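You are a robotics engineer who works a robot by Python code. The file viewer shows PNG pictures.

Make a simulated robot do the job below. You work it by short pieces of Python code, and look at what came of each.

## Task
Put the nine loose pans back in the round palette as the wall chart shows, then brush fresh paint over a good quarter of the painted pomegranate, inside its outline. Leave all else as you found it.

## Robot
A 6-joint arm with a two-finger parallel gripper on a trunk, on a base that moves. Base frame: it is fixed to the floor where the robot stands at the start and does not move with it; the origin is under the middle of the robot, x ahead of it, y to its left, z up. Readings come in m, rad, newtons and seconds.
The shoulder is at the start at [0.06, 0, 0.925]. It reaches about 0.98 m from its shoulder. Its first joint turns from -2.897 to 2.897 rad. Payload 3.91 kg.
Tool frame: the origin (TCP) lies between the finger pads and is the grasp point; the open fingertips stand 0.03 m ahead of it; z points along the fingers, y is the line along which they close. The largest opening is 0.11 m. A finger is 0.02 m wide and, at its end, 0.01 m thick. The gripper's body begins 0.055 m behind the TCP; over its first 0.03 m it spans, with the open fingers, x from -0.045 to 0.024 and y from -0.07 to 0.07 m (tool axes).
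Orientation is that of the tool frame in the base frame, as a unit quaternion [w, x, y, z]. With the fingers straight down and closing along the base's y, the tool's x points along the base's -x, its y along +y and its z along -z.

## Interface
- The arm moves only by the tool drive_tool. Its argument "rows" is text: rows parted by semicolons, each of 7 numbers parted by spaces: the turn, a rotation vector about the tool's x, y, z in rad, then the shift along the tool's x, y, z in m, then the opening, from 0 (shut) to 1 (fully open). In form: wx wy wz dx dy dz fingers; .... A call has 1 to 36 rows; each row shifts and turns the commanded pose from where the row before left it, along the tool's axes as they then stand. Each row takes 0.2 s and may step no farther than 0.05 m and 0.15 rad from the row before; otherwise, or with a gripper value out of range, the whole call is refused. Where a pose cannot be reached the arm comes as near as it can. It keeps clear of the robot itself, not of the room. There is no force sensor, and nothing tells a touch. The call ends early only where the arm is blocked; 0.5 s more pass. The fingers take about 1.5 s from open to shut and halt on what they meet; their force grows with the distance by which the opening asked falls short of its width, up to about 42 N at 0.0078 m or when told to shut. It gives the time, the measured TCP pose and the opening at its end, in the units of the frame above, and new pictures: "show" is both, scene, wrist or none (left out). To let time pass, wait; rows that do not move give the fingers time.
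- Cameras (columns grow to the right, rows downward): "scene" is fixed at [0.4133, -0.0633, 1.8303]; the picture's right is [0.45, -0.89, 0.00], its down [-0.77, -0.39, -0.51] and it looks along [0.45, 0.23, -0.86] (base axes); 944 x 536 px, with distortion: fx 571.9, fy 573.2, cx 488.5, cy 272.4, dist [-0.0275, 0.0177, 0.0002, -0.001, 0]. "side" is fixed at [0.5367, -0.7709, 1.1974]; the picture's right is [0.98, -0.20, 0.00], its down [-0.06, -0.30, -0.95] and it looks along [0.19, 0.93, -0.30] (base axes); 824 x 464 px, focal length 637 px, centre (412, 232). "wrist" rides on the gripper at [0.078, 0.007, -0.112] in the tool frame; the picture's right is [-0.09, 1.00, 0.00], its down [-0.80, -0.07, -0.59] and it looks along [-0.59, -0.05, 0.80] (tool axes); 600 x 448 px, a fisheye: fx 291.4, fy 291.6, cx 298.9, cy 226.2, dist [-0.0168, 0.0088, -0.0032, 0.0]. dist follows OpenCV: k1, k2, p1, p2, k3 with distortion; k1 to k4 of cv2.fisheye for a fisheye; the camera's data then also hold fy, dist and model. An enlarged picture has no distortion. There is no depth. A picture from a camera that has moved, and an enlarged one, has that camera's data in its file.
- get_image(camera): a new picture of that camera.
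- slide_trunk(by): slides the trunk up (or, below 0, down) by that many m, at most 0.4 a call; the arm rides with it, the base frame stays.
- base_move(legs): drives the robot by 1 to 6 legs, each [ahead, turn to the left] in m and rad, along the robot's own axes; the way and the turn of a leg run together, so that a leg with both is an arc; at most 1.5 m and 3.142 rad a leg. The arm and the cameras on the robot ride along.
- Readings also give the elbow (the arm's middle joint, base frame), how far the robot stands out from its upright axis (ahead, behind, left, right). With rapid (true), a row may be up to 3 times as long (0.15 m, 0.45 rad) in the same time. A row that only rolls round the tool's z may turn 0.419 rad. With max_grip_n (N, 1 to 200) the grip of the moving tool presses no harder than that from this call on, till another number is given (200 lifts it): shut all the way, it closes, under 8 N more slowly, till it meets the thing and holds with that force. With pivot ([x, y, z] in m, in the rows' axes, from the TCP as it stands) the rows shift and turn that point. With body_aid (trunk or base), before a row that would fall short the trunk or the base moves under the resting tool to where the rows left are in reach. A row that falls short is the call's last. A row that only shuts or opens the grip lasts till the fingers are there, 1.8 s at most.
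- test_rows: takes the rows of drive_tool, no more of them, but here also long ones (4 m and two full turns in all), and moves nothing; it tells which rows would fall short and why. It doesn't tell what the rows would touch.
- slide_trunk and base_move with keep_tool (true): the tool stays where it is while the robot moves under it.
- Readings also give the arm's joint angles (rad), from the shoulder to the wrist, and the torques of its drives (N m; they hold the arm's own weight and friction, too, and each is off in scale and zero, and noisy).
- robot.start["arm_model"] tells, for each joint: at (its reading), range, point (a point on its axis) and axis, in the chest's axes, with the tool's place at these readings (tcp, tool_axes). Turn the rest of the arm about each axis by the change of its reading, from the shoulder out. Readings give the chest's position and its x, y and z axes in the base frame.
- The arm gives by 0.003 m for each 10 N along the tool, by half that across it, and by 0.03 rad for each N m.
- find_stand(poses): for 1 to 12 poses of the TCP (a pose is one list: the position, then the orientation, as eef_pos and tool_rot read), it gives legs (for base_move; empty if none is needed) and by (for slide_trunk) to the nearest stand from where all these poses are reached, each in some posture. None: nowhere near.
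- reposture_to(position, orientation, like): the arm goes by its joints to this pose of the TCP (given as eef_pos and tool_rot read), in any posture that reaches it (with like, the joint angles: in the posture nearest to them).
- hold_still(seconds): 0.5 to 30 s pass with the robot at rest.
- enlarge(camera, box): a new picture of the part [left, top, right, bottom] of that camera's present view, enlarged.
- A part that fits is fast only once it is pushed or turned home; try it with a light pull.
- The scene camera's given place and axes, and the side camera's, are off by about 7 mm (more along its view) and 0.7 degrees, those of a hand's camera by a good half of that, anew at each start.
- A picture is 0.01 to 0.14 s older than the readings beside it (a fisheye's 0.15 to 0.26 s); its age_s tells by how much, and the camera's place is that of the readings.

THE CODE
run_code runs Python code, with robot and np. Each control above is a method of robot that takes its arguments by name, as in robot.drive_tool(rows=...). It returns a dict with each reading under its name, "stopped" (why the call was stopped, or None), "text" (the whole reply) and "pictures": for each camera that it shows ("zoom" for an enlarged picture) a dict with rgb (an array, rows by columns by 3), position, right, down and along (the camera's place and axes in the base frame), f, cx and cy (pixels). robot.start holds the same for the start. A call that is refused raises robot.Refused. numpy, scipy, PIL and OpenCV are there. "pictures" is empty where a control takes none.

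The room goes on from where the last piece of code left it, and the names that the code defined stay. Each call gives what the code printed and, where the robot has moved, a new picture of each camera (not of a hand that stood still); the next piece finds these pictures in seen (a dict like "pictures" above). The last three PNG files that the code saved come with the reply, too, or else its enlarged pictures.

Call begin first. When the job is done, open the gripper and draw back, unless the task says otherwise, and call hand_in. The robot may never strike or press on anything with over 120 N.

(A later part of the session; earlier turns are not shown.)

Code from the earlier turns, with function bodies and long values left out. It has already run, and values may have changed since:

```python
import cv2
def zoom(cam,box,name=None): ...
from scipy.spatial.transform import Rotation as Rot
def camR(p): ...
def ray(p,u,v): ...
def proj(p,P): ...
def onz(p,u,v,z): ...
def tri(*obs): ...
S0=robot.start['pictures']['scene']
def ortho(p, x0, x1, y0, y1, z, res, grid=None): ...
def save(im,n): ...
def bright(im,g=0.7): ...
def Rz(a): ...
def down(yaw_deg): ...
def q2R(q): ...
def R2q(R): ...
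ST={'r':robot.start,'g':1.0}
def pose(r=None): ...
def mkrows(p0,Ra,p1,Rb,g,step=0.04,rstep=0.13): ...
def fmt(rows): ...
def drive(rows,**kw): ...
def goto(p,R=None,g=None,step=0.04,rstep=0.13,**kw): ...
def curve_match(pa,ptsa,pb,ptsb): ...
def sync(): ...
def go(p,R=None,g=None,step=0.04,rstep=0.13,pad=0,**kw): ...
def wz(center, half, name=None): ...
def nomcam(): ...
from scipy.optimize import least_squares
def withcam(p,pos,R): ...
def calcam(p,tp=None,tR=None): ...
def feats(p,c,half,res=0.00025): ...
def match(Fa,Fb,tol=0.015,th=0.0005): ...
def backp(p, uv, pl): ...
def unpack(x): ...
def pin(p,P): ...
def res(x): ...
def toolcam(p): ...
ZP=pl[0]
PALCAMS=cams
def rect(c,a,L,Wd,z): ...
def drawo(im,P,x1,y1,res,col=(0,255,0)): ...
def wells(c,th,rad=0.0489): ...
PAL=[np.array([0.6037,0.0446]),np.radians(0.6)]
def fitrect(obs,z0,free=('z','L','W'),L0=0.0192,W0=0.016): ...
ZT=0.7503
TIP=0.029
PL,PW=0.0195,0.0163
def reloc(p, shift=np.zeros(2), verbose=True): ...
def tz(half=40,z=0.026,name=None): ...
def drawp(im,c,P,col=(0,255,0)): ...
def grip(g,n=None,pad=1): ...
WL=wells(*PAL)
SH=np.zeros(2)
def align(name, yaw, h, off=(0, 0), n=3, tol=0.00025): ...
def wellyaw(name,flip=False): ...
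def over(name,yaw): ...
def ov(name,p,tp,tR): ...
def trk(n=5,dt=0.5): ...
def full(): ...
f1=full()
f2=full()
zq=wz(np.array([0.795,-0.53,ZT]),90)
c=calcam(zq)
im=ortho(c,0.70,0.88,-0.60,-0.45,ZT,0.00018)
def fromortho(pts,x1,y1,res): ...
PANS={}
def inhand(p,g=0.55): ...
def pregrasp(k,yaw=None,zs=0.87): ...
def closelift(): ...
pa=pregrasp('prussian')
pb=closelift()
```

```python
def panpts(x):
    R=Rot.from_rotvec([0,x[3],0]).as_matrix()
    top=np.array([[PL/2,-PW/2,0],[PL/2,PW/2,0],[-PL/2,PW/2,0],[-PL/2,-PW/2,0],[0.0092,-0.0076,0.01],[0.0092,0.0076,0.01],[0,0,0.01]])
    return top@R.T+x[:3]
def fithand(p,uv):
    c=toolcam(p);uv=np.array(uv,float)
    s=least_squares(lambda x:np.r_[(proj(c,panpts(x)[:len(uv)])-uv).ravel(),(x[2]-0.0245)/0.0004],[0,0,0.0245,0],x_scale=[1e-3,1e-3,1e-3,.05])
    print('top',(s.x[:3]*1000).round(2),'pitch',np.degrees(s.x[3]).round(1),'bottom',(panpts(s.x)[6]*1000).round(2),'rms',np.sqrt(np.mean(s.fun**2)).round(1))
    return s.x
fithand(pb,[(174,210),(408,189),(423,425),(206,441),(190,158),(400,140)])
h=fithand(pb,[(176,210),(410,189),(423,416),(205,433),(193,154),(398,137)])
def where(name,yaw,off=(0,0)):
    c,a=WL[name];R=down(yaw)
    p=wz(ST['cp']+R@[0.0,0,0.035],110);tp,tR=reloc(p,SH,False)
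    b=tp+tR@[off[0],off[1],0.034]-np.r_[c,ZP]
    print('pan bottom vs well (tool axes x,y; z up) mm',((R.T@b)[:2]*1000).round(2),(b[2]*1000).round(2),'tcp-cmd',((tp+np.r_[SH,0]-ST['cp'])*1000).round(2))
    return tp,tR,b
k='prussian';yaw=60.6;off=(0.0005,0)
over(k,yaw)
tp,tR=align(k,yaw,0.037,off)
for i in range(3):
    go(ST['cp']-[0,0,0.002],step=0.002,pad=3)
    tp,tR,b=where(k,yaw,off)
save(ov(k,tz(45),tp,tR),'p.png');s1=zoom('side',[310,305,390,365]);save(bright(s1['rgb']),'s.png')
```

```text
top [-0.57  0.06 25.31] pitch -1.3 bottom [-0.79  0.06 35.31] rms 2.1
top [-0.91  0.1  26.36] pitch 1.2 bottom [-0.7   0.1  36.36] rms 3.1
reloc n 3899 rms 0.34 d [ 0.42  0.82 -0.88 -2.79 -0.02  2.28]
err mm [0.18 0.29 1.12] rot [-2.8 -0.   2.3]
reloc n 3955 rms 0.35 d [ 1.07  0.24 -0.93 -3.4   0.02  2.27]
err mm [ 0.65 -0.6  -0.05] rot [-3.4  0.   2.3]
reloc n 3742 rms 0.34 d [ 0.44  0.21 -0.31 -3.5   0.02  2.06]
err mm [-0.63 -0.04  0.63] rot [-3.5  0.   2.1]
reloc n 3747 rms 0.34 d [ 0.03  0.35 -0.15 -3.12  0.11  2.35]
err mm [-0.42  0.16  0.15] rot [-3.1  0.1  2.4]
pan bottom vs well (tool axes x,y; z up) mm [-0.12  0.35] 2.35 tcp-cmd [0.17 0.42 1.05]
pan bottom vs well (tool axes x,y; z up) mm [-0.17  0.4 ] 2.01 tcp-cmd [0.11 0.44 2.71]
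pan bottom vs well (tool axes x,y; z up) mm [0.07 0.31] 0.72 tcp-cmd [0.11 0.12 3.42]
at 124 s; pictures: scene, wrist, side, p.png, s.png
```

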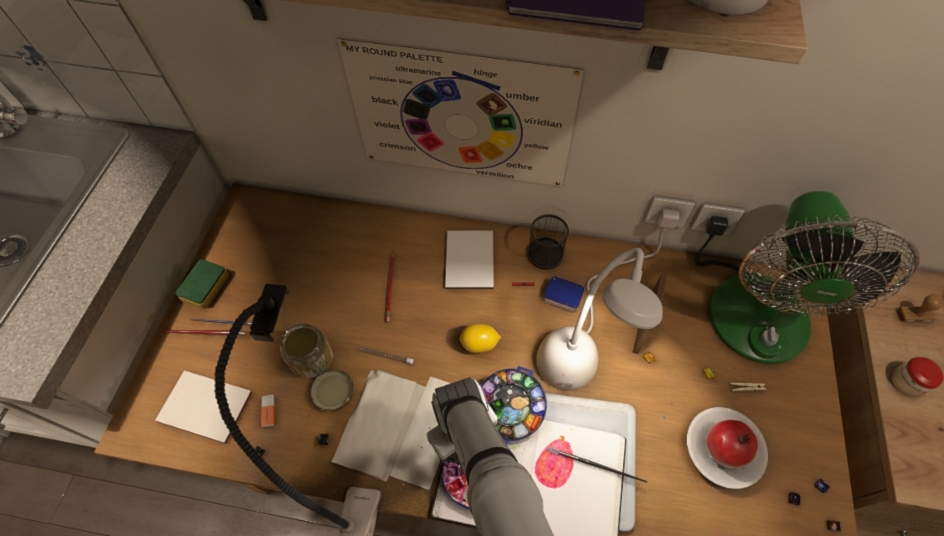

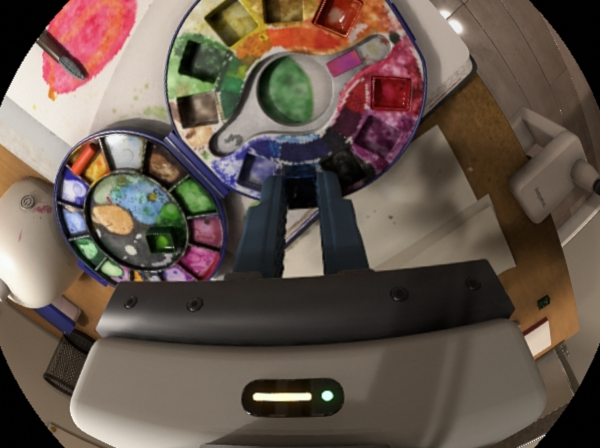

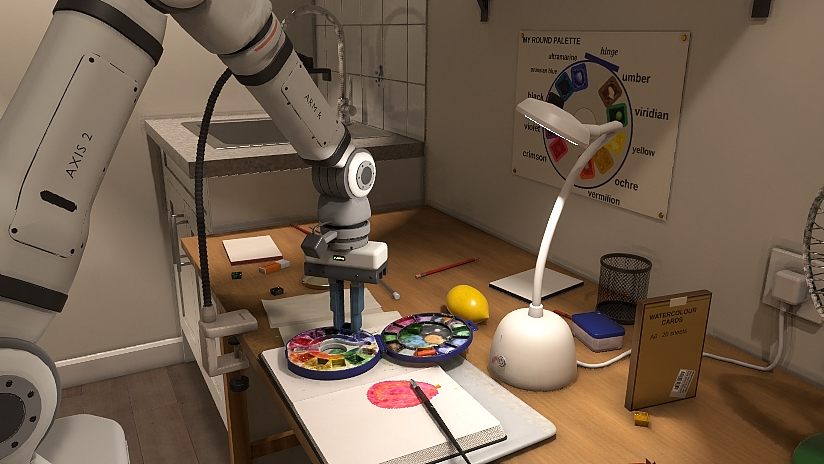

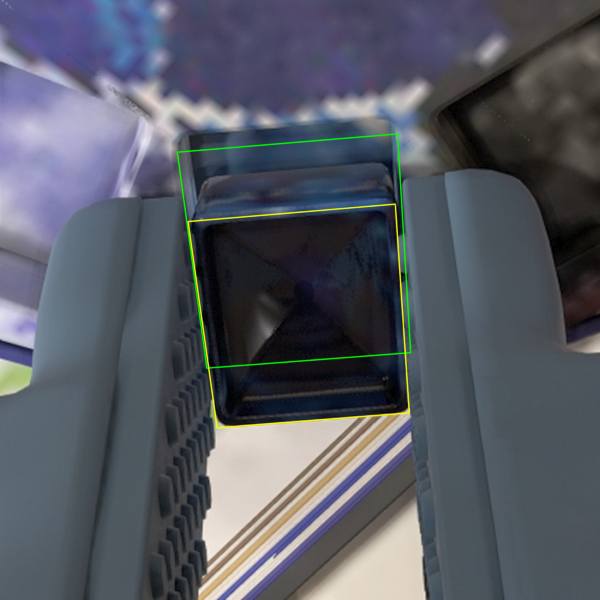

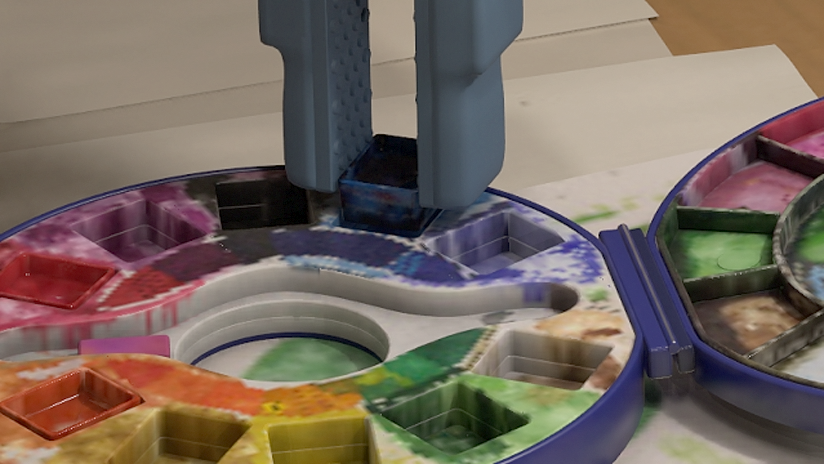

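```python
go(ST['cp']+[0,0,0.012],step=0.004,pad=2)
def wellcrop(cams_,c,a,z,half=0.015,res=0.0001):
    t=np.arange(-half,half,res)+res/2
    A,B=np.meshgrid(-t,-t,indexing='ij')   # up = radial outward, left = +tangential
    u=np.array([np.cos(a),np.sin(a)]);v=np.array([-u[1],u[0]])
    P=np.c_[c[0]+A.ravel()*u[0]+B.ravel()*v[0],c[1]+A.ravel()*u[1]+B.ravel()*v[1],np.full(A.size,z)]
    out=[]
    for cm in cams_:
        uv=proj(cm,P).astype(np.float32)
        out.append(cv2.remap(np.ascontiguousarray(cm['rgb']),uv[:,0].reshape(A.shape),uv[:,1].reshape(A.shape),cv2.INTER_CUBIC).astype(float))
    return np.array(out)
def wellsheet(cams_,WL_):
    T=[];T2=[]
    for k,(c,a) in WL_.items():
        st=wellcrop(cams_,c,a,ZP)
        m=np.median(st,0);m=np.clip(m/np.percentile(m,98),0,1)**0.6*255;m=m.astype(np.uint8).copy()
        for px,py in [(59,45),(241,45),(241,255),(59,255)]:
            cv2.drawMarker(m,(px,py),(0,255,0),cv2.MARKER_CROSS,21,1)
        cv2.putText(m,k,(100,20),0,0.6,(255,255,255),1);T.append(m)
    return np.vstack([np.hstack(T[:5]),np.hstack(T[5:])])
save(wellsheet(PALCAMS,WL),'w.png')
```

```text
at 126 s; pictures: scene, wrist, side, w.png
```

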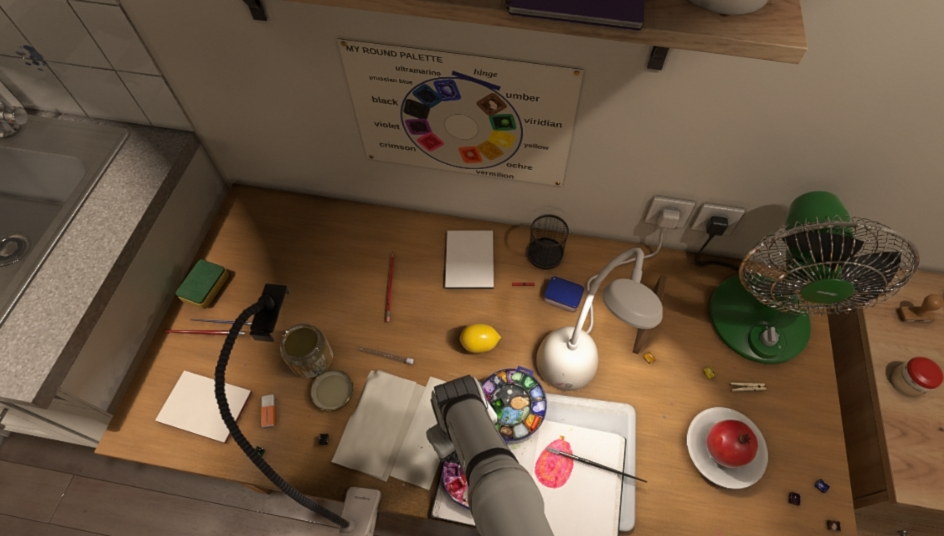

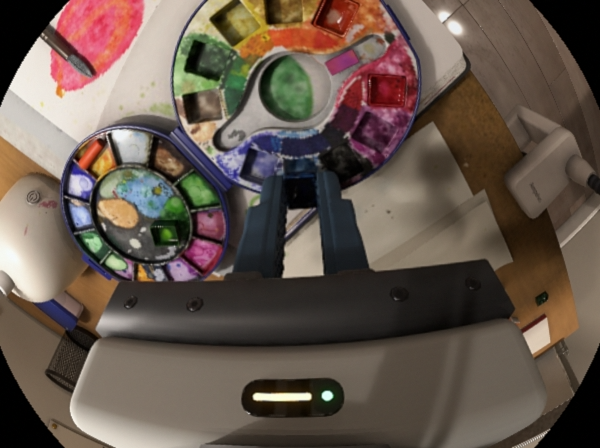

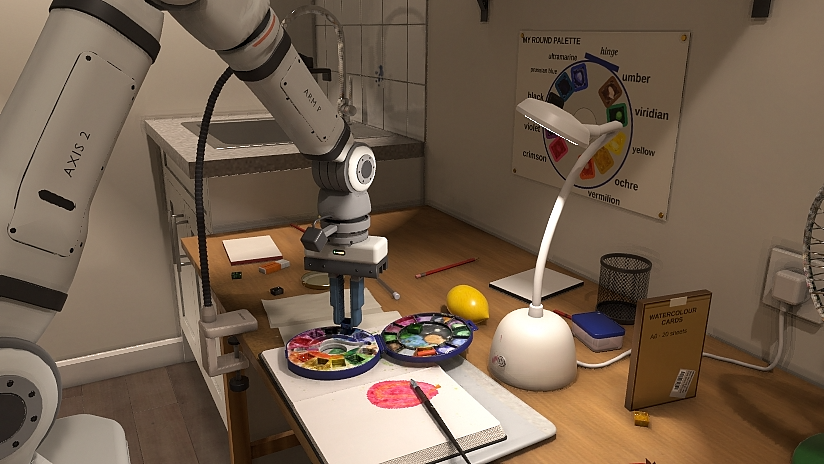

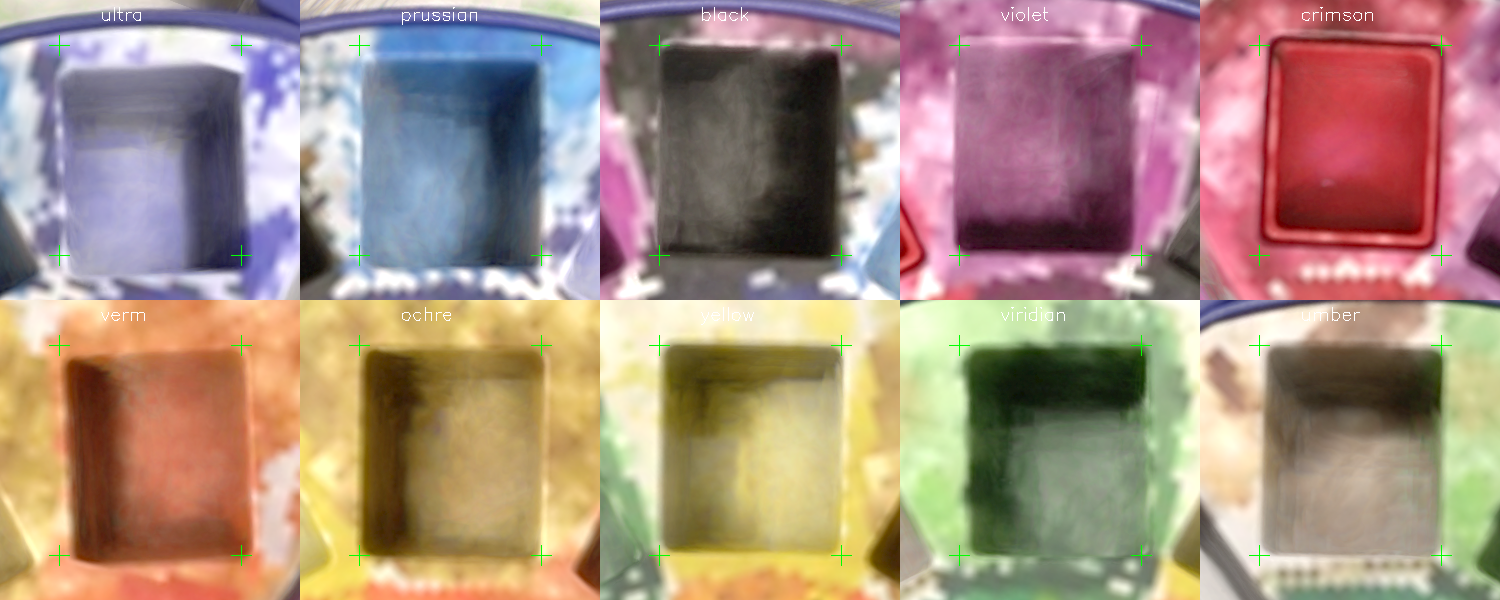

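```python
from scipy.ndimage import map_coordinates,gaussian_filter
from scipy.optimize import minimize
ini={'ultra':(153.5,168.5,1.9),'prussian':(151,162,-0.3),'black':(149,150.5,-1),'violet':(145,145.5,-1),'crimson':(153,142.5,-2),'verm':(159,155,1.8),'ochre':(153.5,152,0),'yellow':(153,148,0),'viridian':(157.5,151,0.2),'umber':(153,151,-0.6)}
WL0=wells(*PAL);WL={}
for k,(c,a) in WL0.items():
    st=np.log(wellcrop(PALCAMS,c,a,ZP).clip(0)+12)
    gx=np.sqrt((gaussian_filter(st,(0,3,1.2,0),order=(0,0,1,0))**2).sum(-1));gy=np.sqrt((gaussian_filter(st,(0,1.2,3,0),order=(0,1,0,0))**2).sum(-1))
    gx=np.sqrt(gx).mean(0);gy=np.sqrt(gy).mean(0)
    t=np.linspace(-0.8,0.8,40)
    def sc(x,L=209,Wd=181):
        th=np.radians(x[2]);ex=np.array([np.cos(th),-np.sin(th)]);ey=np.array([np.sin(th),np.cos(th)]);s_=0
        for sg_ in (-1,1):
            P=x[:2]+sg_*ex*Wd/2+t[:,None]*ey*L/2;s_+=map_coordinates(gx,[P[:,1],P[:,0]],order=1).mean()
            P=x[:2]+sg_*ey*L/2+t[:,None]*ex*Wd/2;s_+=map_coordinates(gy,[P[:,1],P[:,0]],order=1).mean()
        return -s_
    x0=np.array(ini[k],float)
    o=minimize(sc,x0,method='Nelder-Mead',options={'initial_simplex':x0+np.vstack([np.zeros(3),np.diag([1,1,.5])])}).x
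    print(k,ini[k],o.round(1))
    u=np.array([np.cos(a),np.sin(a)]);v=np.array([-u[1],u[0]])
    WL[k]=(c+u*(149.5-o[1])*1e-4+v*(149.5-o[0])*1e-4,a+np.radians(o[2]))
save(wellsheet(PALCAMS,WL),'w.png')
save(inhand(tz()),'p.png')
```

```text
ultra (153.5, 168.5, 1.9) [153.5 170.6   3.1]
prussian (151, 162, -0.3) [150.5 164.5   0. ]
black (149, 150.5, -1) [147.1 152.1  -1.8]
violet (145, 145.5, -1) [144.  148.2  -0.5]
crimson (153, 142.5, -2) [152.  143.3  -2.6]
verm (159, 155, 1.8) [158.9 156.6   2.7]
ochre (153.5, 152, 0) [152.3 153.8  -0.8]
yellow (153, 148, 0) [151.6 149.4  -1. ]
viridian (157.5, 151, 0.2) [158.5 152.5   0. ]
umber (153, 151, -0.6) [152.6 151.1  -0.8]
at 126 s; pictures: w.png, p.png
```

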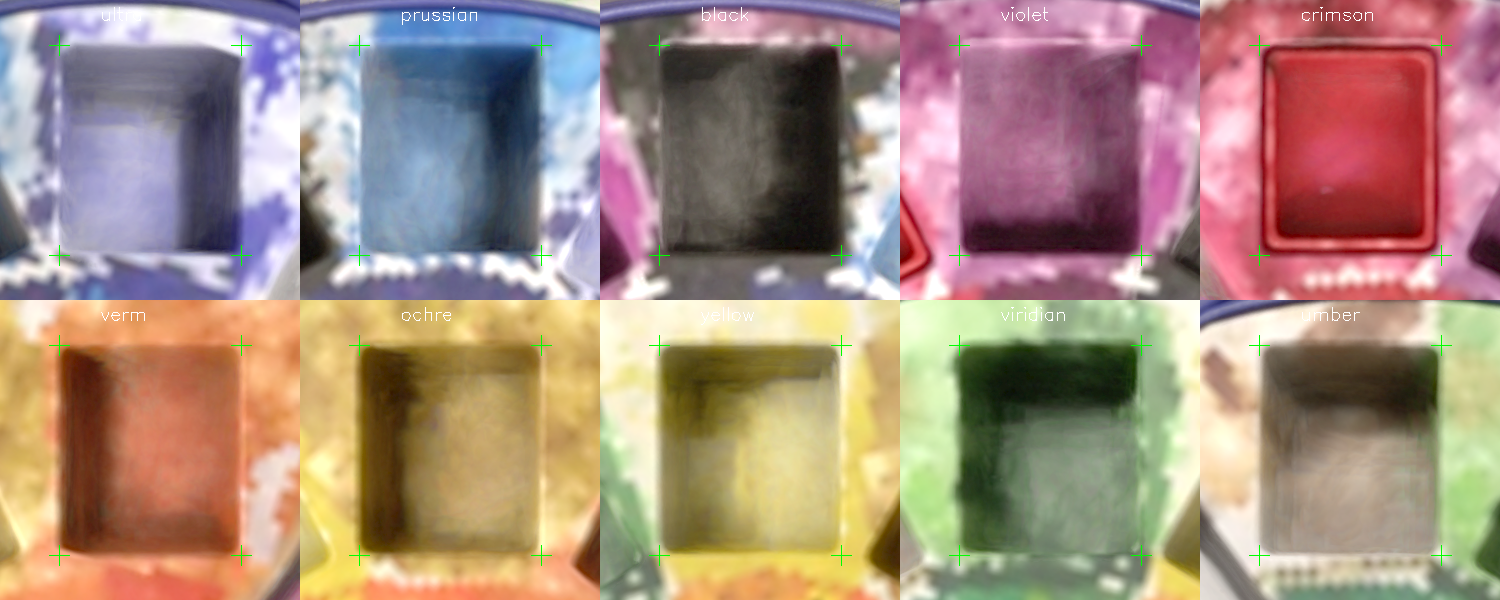

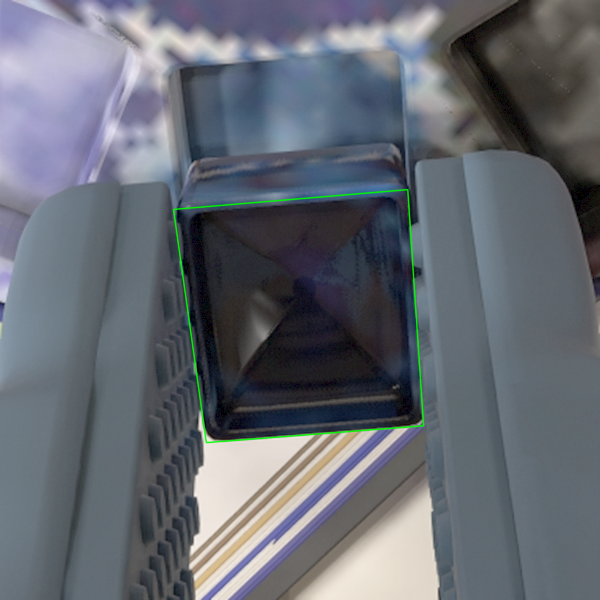

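```python
def align(name,yaw,h,off=(0,0),n=4,tol=0.0003,gain=0.8):
    for i in range(n+1):
        tp,tR,b=where(name,yaw,off)
        err=b-[0,0,h]
        if i==n or (np.linalg.norm(err[:2])<tol and abs(err[2])<0.001): break
        go(ST['cp']-err*(gain if i else 1),pad=3)
    return tp,tR,b
def insert(name,yaw,off):
    tp,tR,b=align(name,yaw,0.003,off)
    for dz in (0.003,0.002,0.0015):
        go(ST['cp']-[0,0,dz]-np.r_[b[:2],0]*0.5,step=0.002,pad=3)
        z0=b[2];tp,tR,b=where(name,yaw,off)
        if (tp[2]-ST['cp'][2])>0.002: print('BLOCKED');break
    return tp,tR,b
k='prussian';yaw=wellyaw(k,True);off=(-0.0002,0);print(yaw)
go(ST['cp'],down(yaw))
tp,tR,b=insert(k,yaw,off)
save(ov(k,tz(45),tp,tR),'p.png');s1=zoom('side',[310,305,390,365]);save(bright(s1['rgb']),'s.png')
```

```text
60.600021598436655
pan bottom vs well (tool axes x,y; z up) mm [-2.21  0.33] 8.6 tcp-cmd [ 0.25  0.32 -0.71]
pan bottom vs well (tool axes x,y; z up) mm [ 0.88 -0.36] 3.28 tcp-cmd [ 0.13 -0.64 -0.42]
pan bottom vs well (tool axes x,y; z up) mm [-0.19  0.41] 3.23 tcp-cmd [-0.11 -0.08 -0.25]
pan bottom vs well (tool axes x,y; z up) mm [-0.16  0.39] 3.14 tcp-cmd [-0.32  0.22 -0.15]
pan bottom vs well (tool axes x,y; z up) mm [ 0.32 -0.47] 2.9 tcp-cmd [-0.01 -0.36 -0.29]
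pan bottom vs well (tool axes x,y; z up) mm [ 0.18 -0.51] 0.76 tcp-cmd [ 0.21 -0.57  0.58]
pan bottom vs well (tool axes x,y; z up) mm [-0.23 -0.04] 0.7 tcp-cmd [ 0.13 -0.28  2.51]
BLOCKED
at 132 s; pictures: scene, wrist, side, p.png, s.png
```

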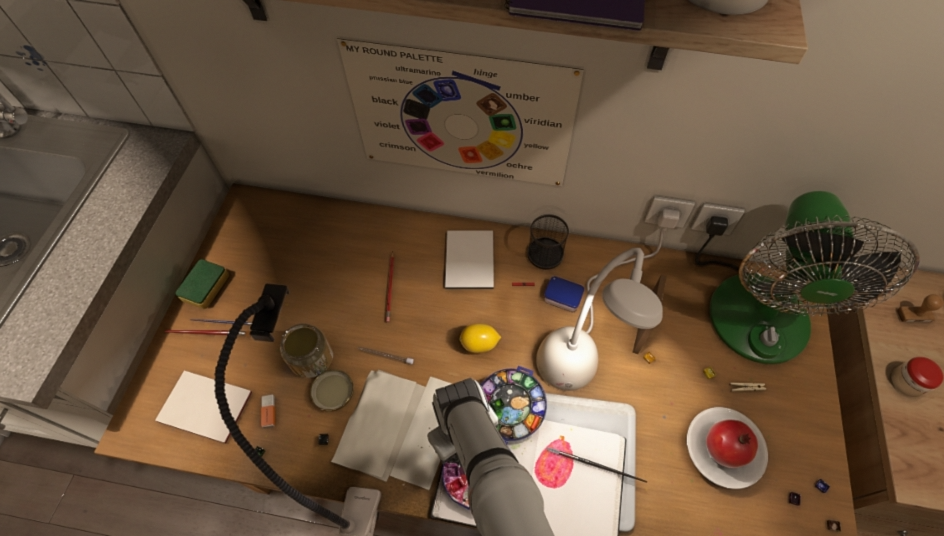

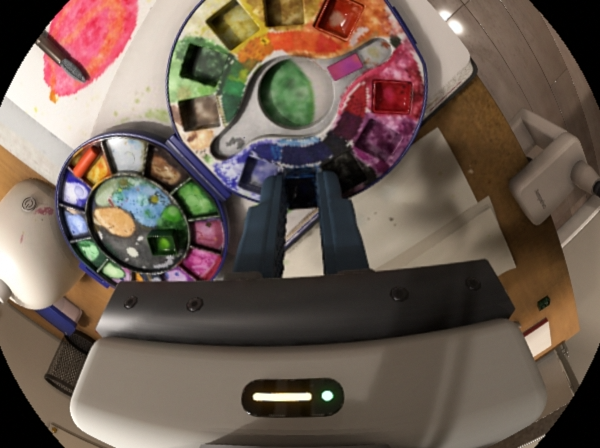

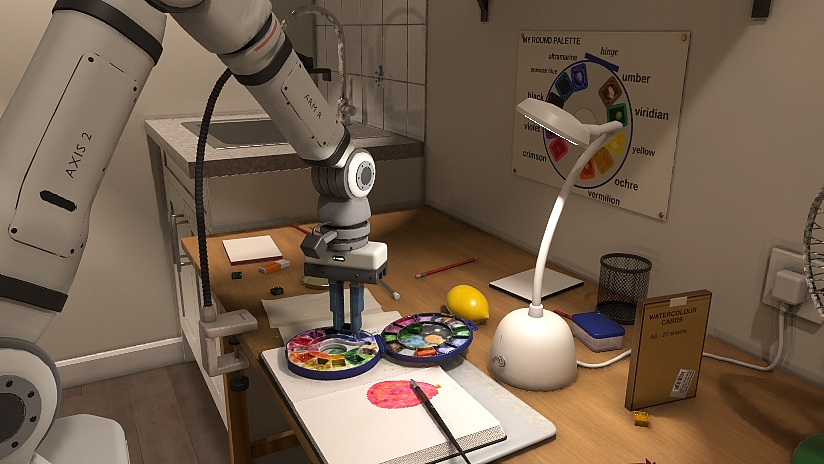

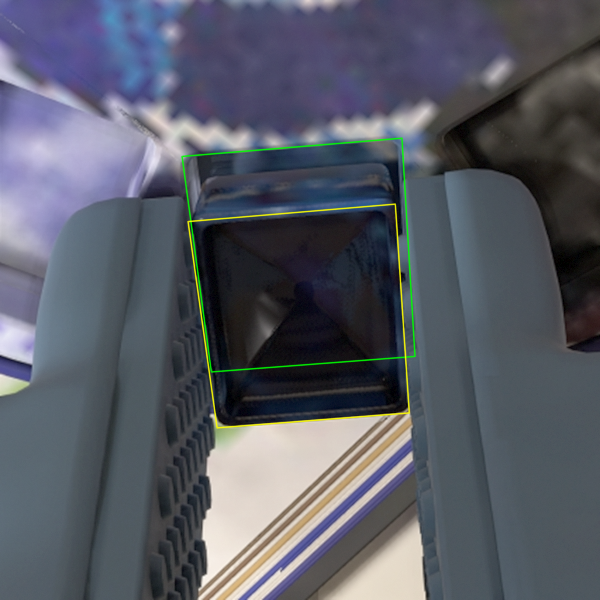

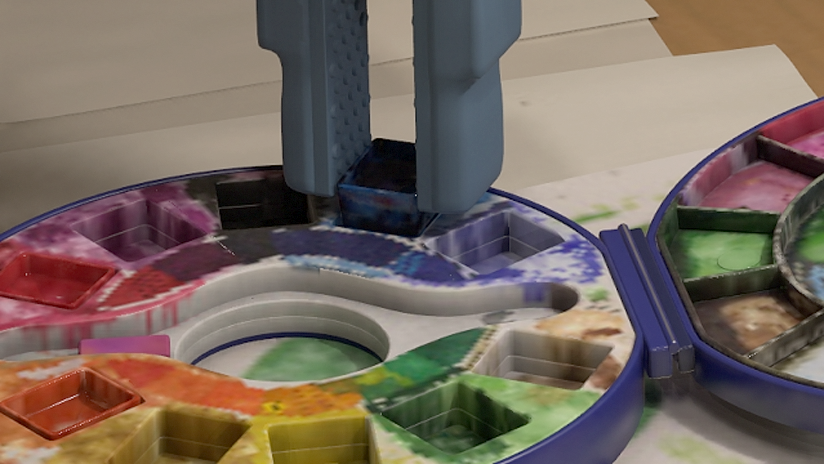

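```python
p=tz(25);cc=calcam(p,tp,tR)
im=bright(p['rgb'],0.5).copy()
c,a=WL[k]
drawp(im,cc,rect(c,a,0.0209,0.0181,ZP));drawp(im,cc,rect(c,a,0.0184,0.0152,ZP),(255,0,0))
p=wz(np.r_[c,ZP]+down(yaw)@[0.008,0,0],25);cc=calcam(p,tp,tR)
im2=bright(p['rgb'],0.5).copy()
drawp(im2,cc,rect(c,a,0.0209,0.0181,ZP));drawp(im2,cc,rect(c,a,0.0184,0.0152,ZP),(255,0,0))
save(np.hstack([im,im2]),'p.png')
go(ST['cp']+[0,0,0.005],step=0.002,pad=2)
off=(-0.0009,0)
tp,tR,b=insert(k,yaw,off)
save(ov(k,tz(45),tp,tR),'p2.png');s1=zoom('side',[310,305,390,365]);save(bright(s1['rgb']),'s.png')
```

```text
pan bottom vs well (tool axes x,y; z up) mm [-1.02 -0.07] 2.52 tcp-cmd [ 0.26 -0.09 -0.66]
pan bottom vs well (tool axes x,y; z up) mm [ 0.28 -0.37] 3.37 tcp-cmd [ 0.44 -0.5  -0.29]
pan bottom vs well (tool axes x,y; z up) mm [-0.49  0.43] 3.25 tcp-cmd [ 0.27  0.21 -0.11]
pan bottom vs well (tool axes x,y; z up) mm [ 0.02 -0.46] 2.95 tcp-cmd [ 0.69 -0.16 -0.22]
pan bottom vs well (tool axes x,y; z up) mm [0.2  0.95] 2.67 tcp-cmd [-0.31  0.2  -0.53]
pan bottom vs well (tool axes x,y; z up) mm [0.65 0.02] -0.27 tcp-cmd [-0.19 -0.52 -0.48]
pan bottom vs well (tool axes x,y; z up) mm [ 0.18 -0.17] -1.95 tcp-cmd [ 0.05 -0.49 -0.15]
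pan bottom vs well (tool axes x,y; z up) mm [-0.08  0.  ] -3.57 tcp-cmd [ 0.05 -0.28 -0.28]
at 140 s; pictures: scene, wrist, side, p.png, p2.png, s.png
```

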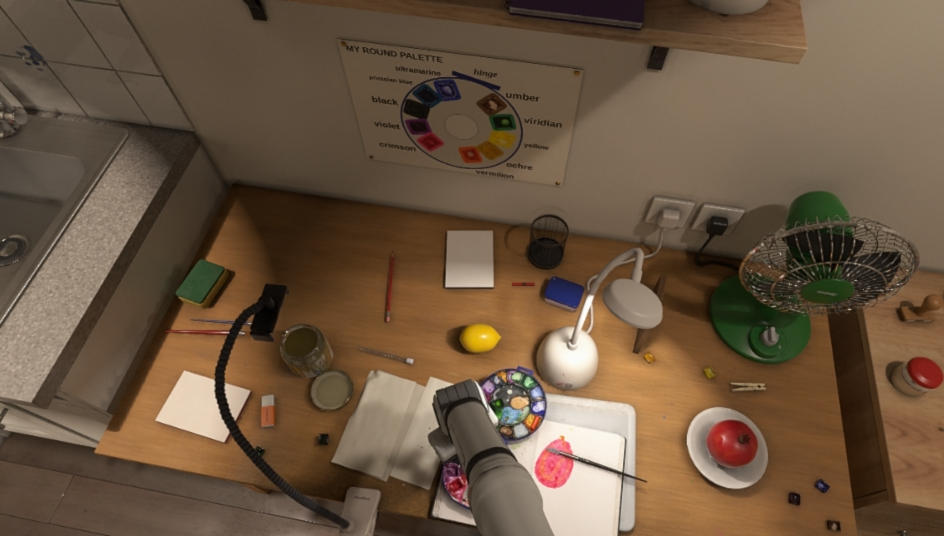

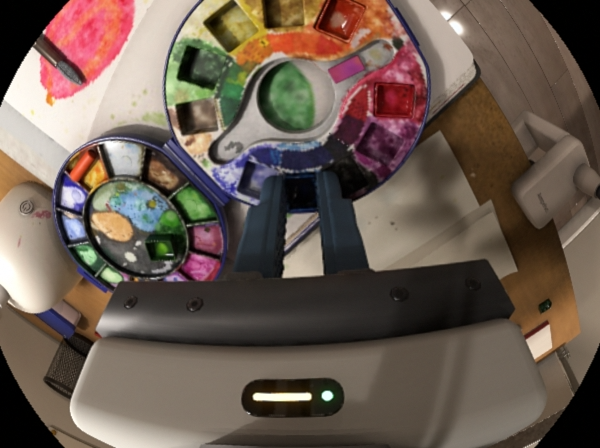

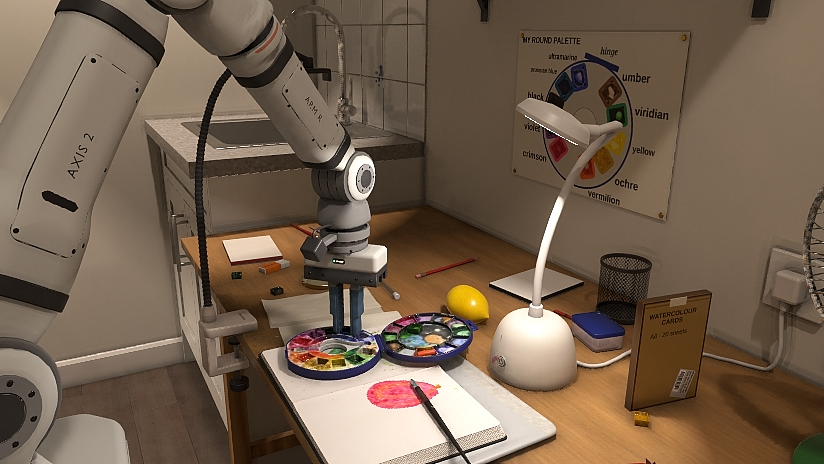

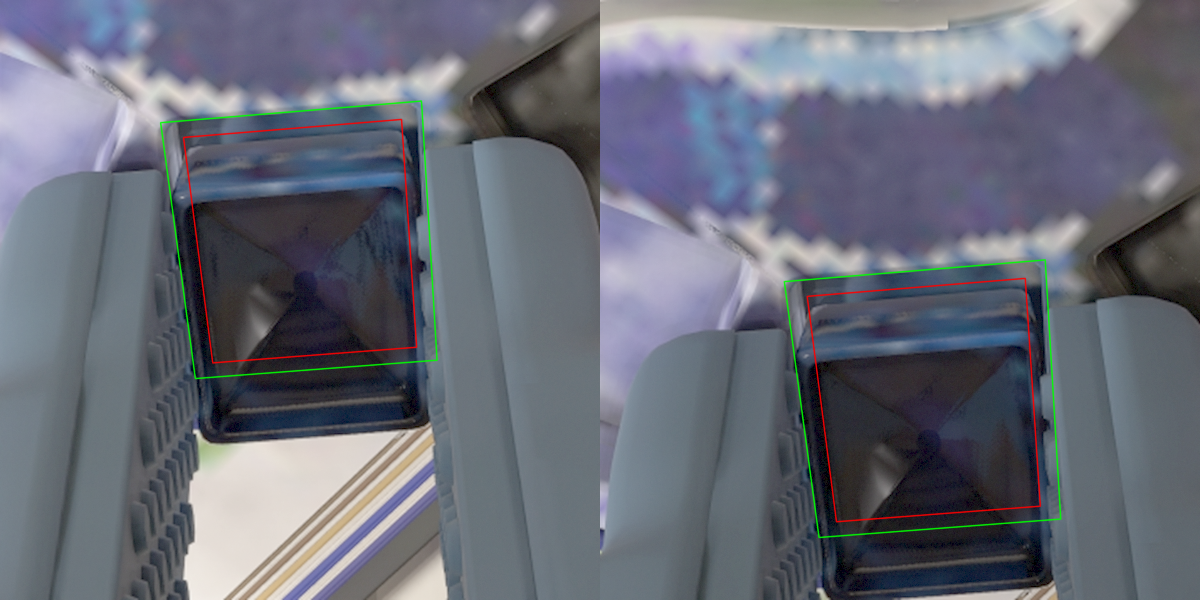

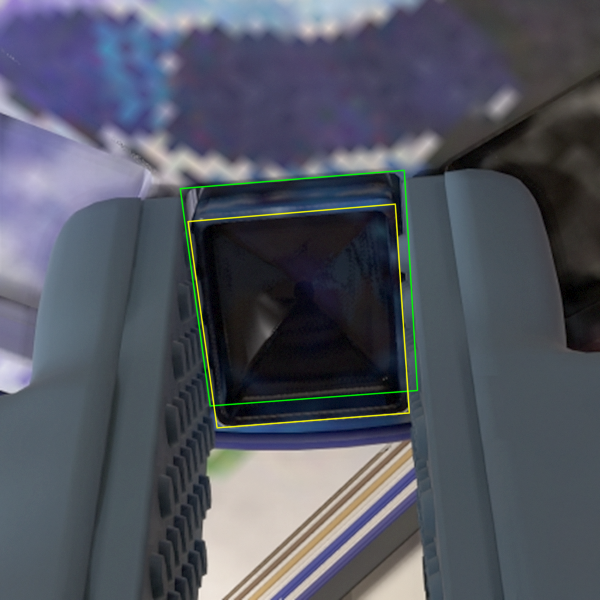

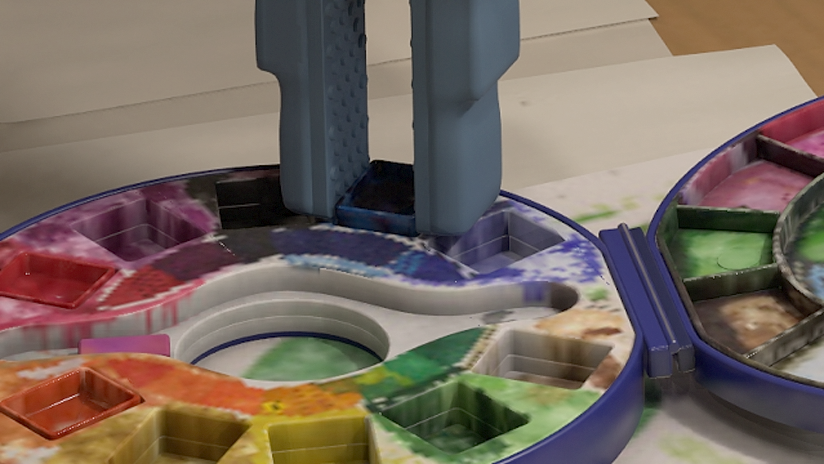

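```python
def release():
    o=grip(0.22,pad=2)
    go(ST['cp']+[0,0,0.012],step=0.006);go(ST['cp']+[0,0,0.05],pad=2)
    s=zoom('side',[280,315,390,385]);save(bright(s['rgb']),'s.png')
def pregrasp(k,yaw=None,zs=0.87):
    x,y,a=PANS[k];yaw=a if yaw is None else yaw
    go([ST['cp'][0],ST['cp'][1],max(zs,ST['cp'][2])],g=0.28)
    go([x,y,zs],down(yaw),g=0.28)
    go([x,y,0.80],step=0.025)
    go([x,y,ZT-0.0045+TIP],step=0.006,pad=3)
    return tz()
release()
go([0.66,-0.30,0.88],down(30))
pa=pregrasp('violet',zs=0.88);pb=closelift()
save(np.hstack([inhand(pa),inhand(pb)]),'p.png')
```

```text
opening 0.0157 0.0157
at 154 s; pictures: scene, wrist, side, s.png, p.png
```

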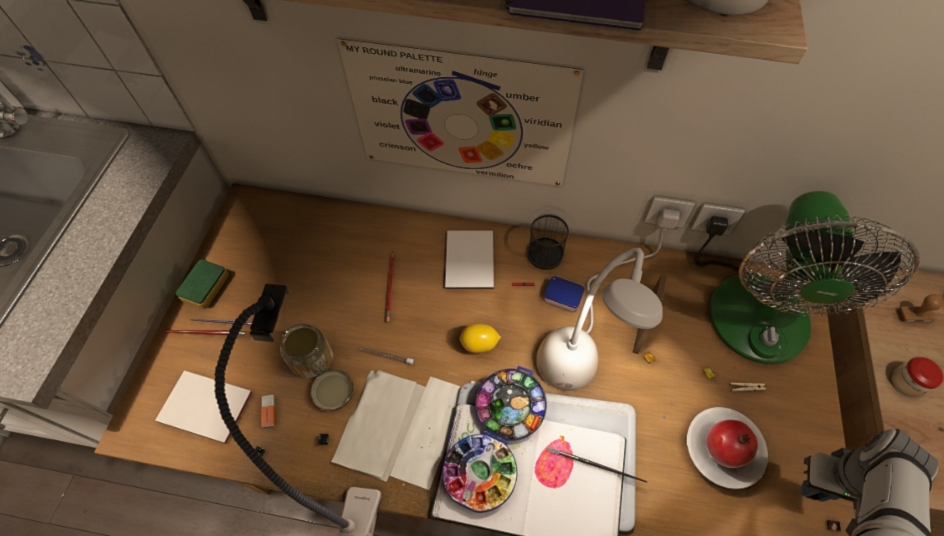

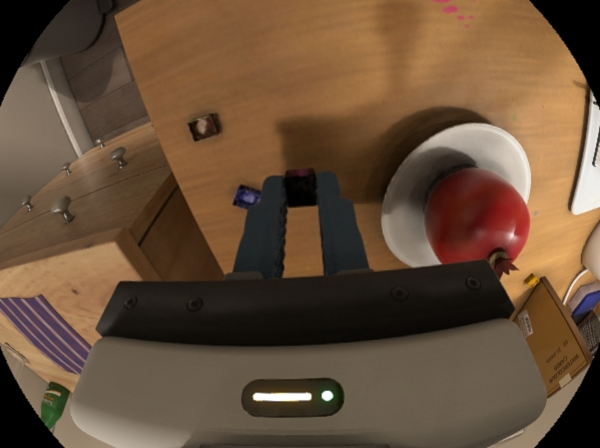

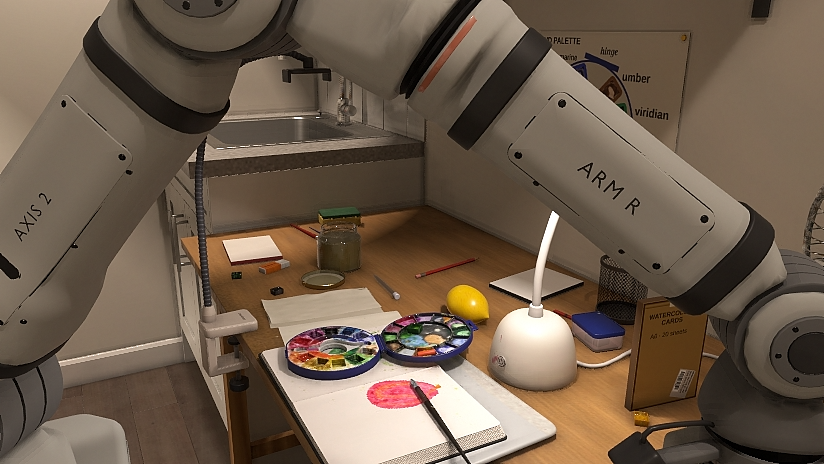

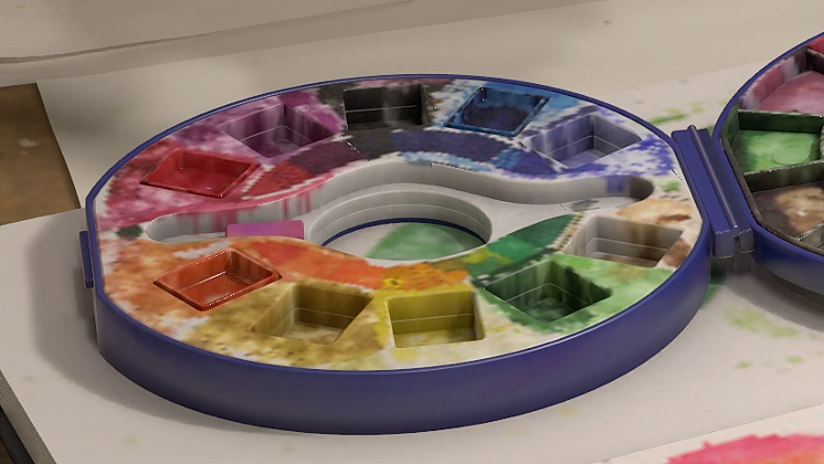

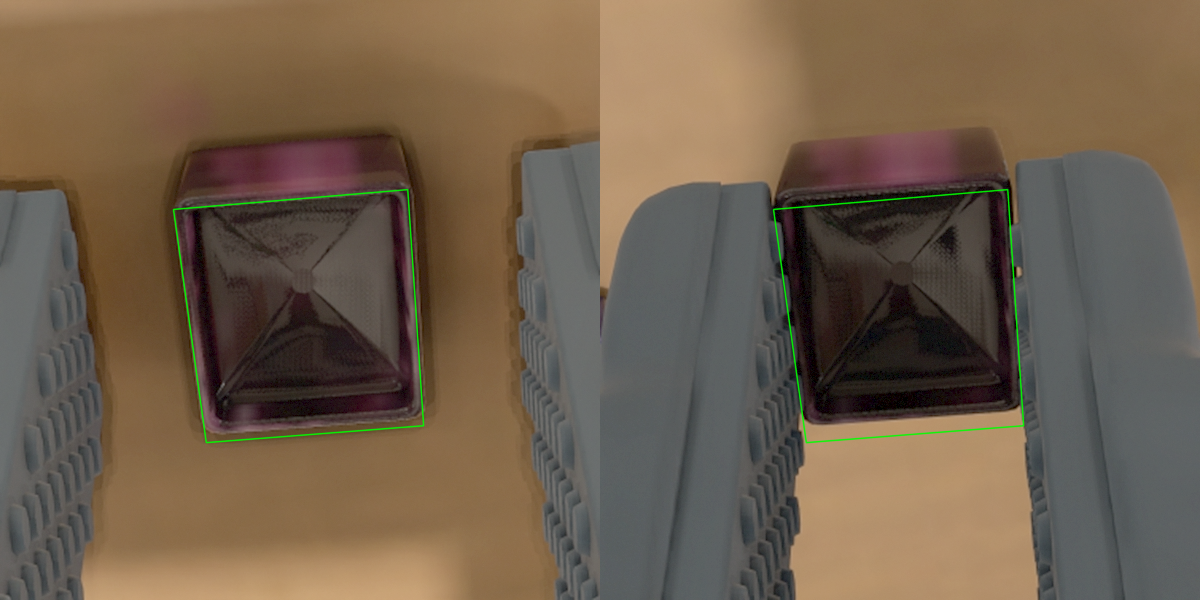

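```python
TC=toolcam(pb)
print(onz(TC,295,151,0.0347))
def offs(u,v,zb=0.0347):
    P=onz(TC,u,v,zb)-onz(TC,295,151,0.0347);return (P[0]-0.001,0.0)
def place(k,yaw,uv,zb=0.0352,move=True):
    off=offs(*uv,zb);print('off',off)
    if move: over(k,yaw)
    for att in range(3):
        tp,tR,b=insert(k,yaw,off)
        if b[2]<-0.001: break
        if att==0:
            zb=0.034+b[2];off2=offs(*uv,zb);print('contact zb',zb,off2)
            off=off2
        else: break
        go(ST['cp']+[0,0,0.005],step=0.002,pad=2)
    save(ov(k,tz(45),tp,tR),'p2.png')
    return b
k='violet';yaw=wellyaw(k,True)
go([ST['cp'][0],ST['cp'][1],0.89]);go([0.66,-0.30,0.88],down(40))
b=place(k,yaw,(293,134))
```

```text
[0.0084 0.0002 0.0347]
off (np.float64(0.00012832044945487817), 0.0)
pan bottom vs well (tool axes x,y; z up) mm [-0.11  0.2 ] 5.2 tcp-cmd [-0.11  0.18  0.2 ]
pan bottom vs well (tool axes x,y; z up) mm [-0.16 -0.03] 3.62 tcp-cmd [-0.18  0.33  0.81]
pan bottom vs well (tool axes x,y; z up) mm [-0.22 -0.27] 0.7 tcp-cmd [-0.02  0.57  0.9 ]
pan bottom vs well (tool axes x,y; z up) mm [-0.2  -0.34] -1.55 tcp-cmd [0.12 0.76 0.64]
pan bottom vs well (tool axes x,y; z up) mm [ 0.13 -0.14] -3.2 tcp-cmd [0.2  0.54 0.5 ]
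at 167 s; pictures: scene, wrist, side, p2.png
```

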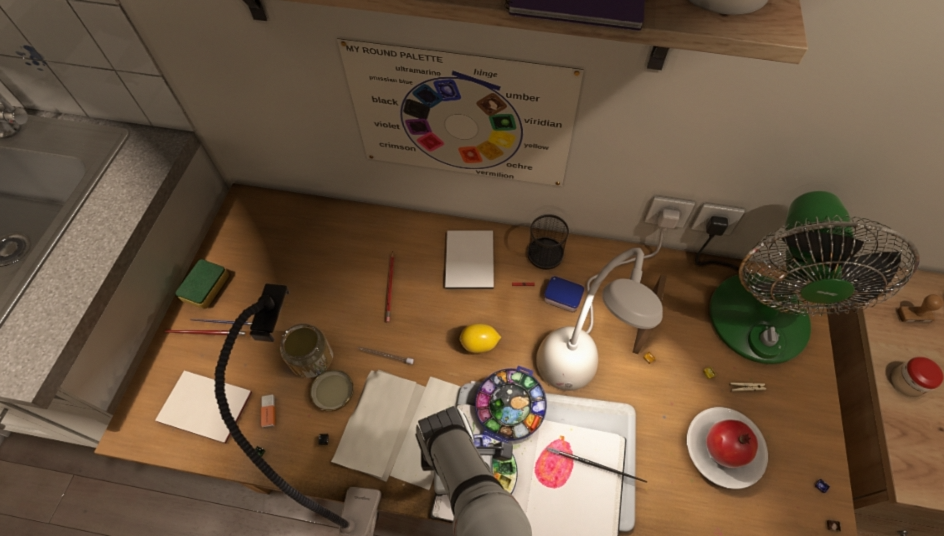

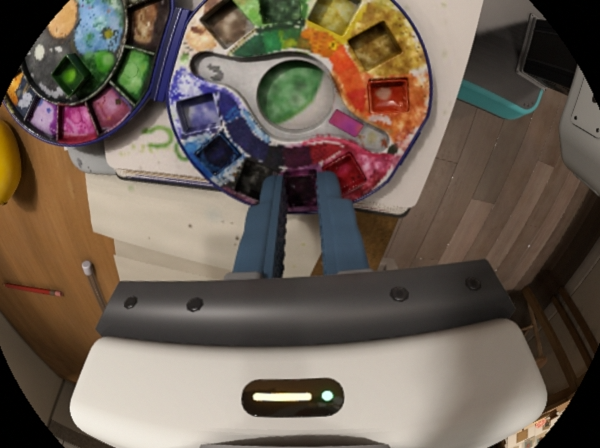

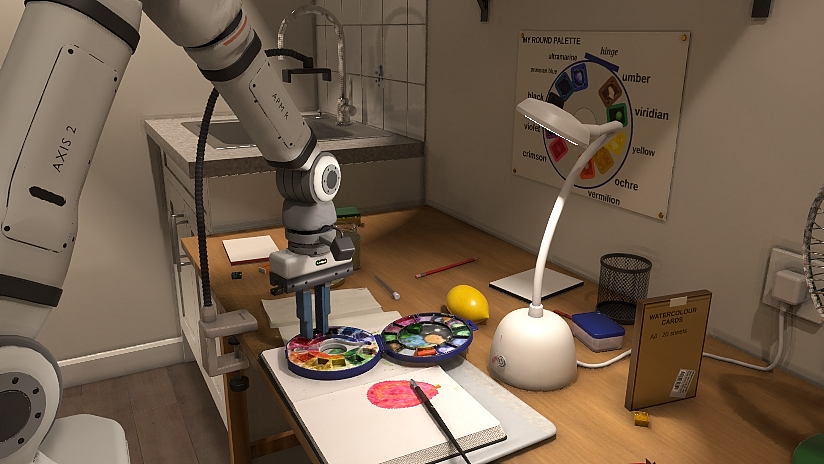

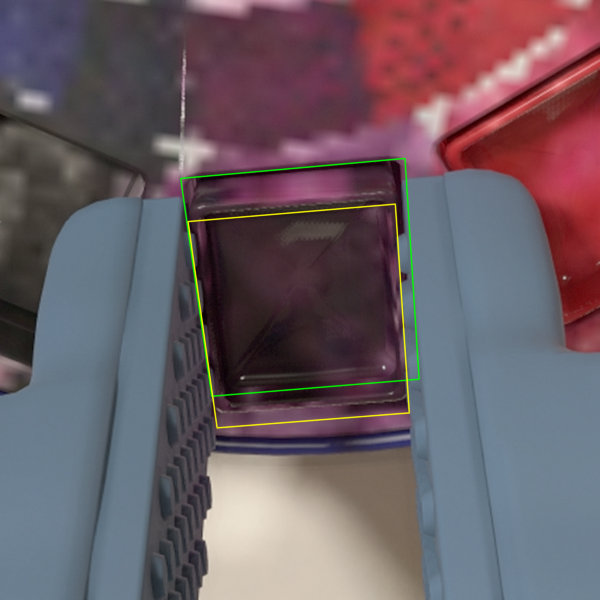

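```python
release()
go([ST['cp'][0],ST['cp'][1],0.88],g=0.28)
go([0.66,-0.30,0.88],down(20))
pa=pregrasp('umber',zs=0.88);pb=closelift()
save(np.hstack([inhand(pa),inhand(pb)]),'p.png')
```

```text
opening 0.0164 0.0164
at 184 s; pictures: scene, wrist, side, s.png, p.png
```

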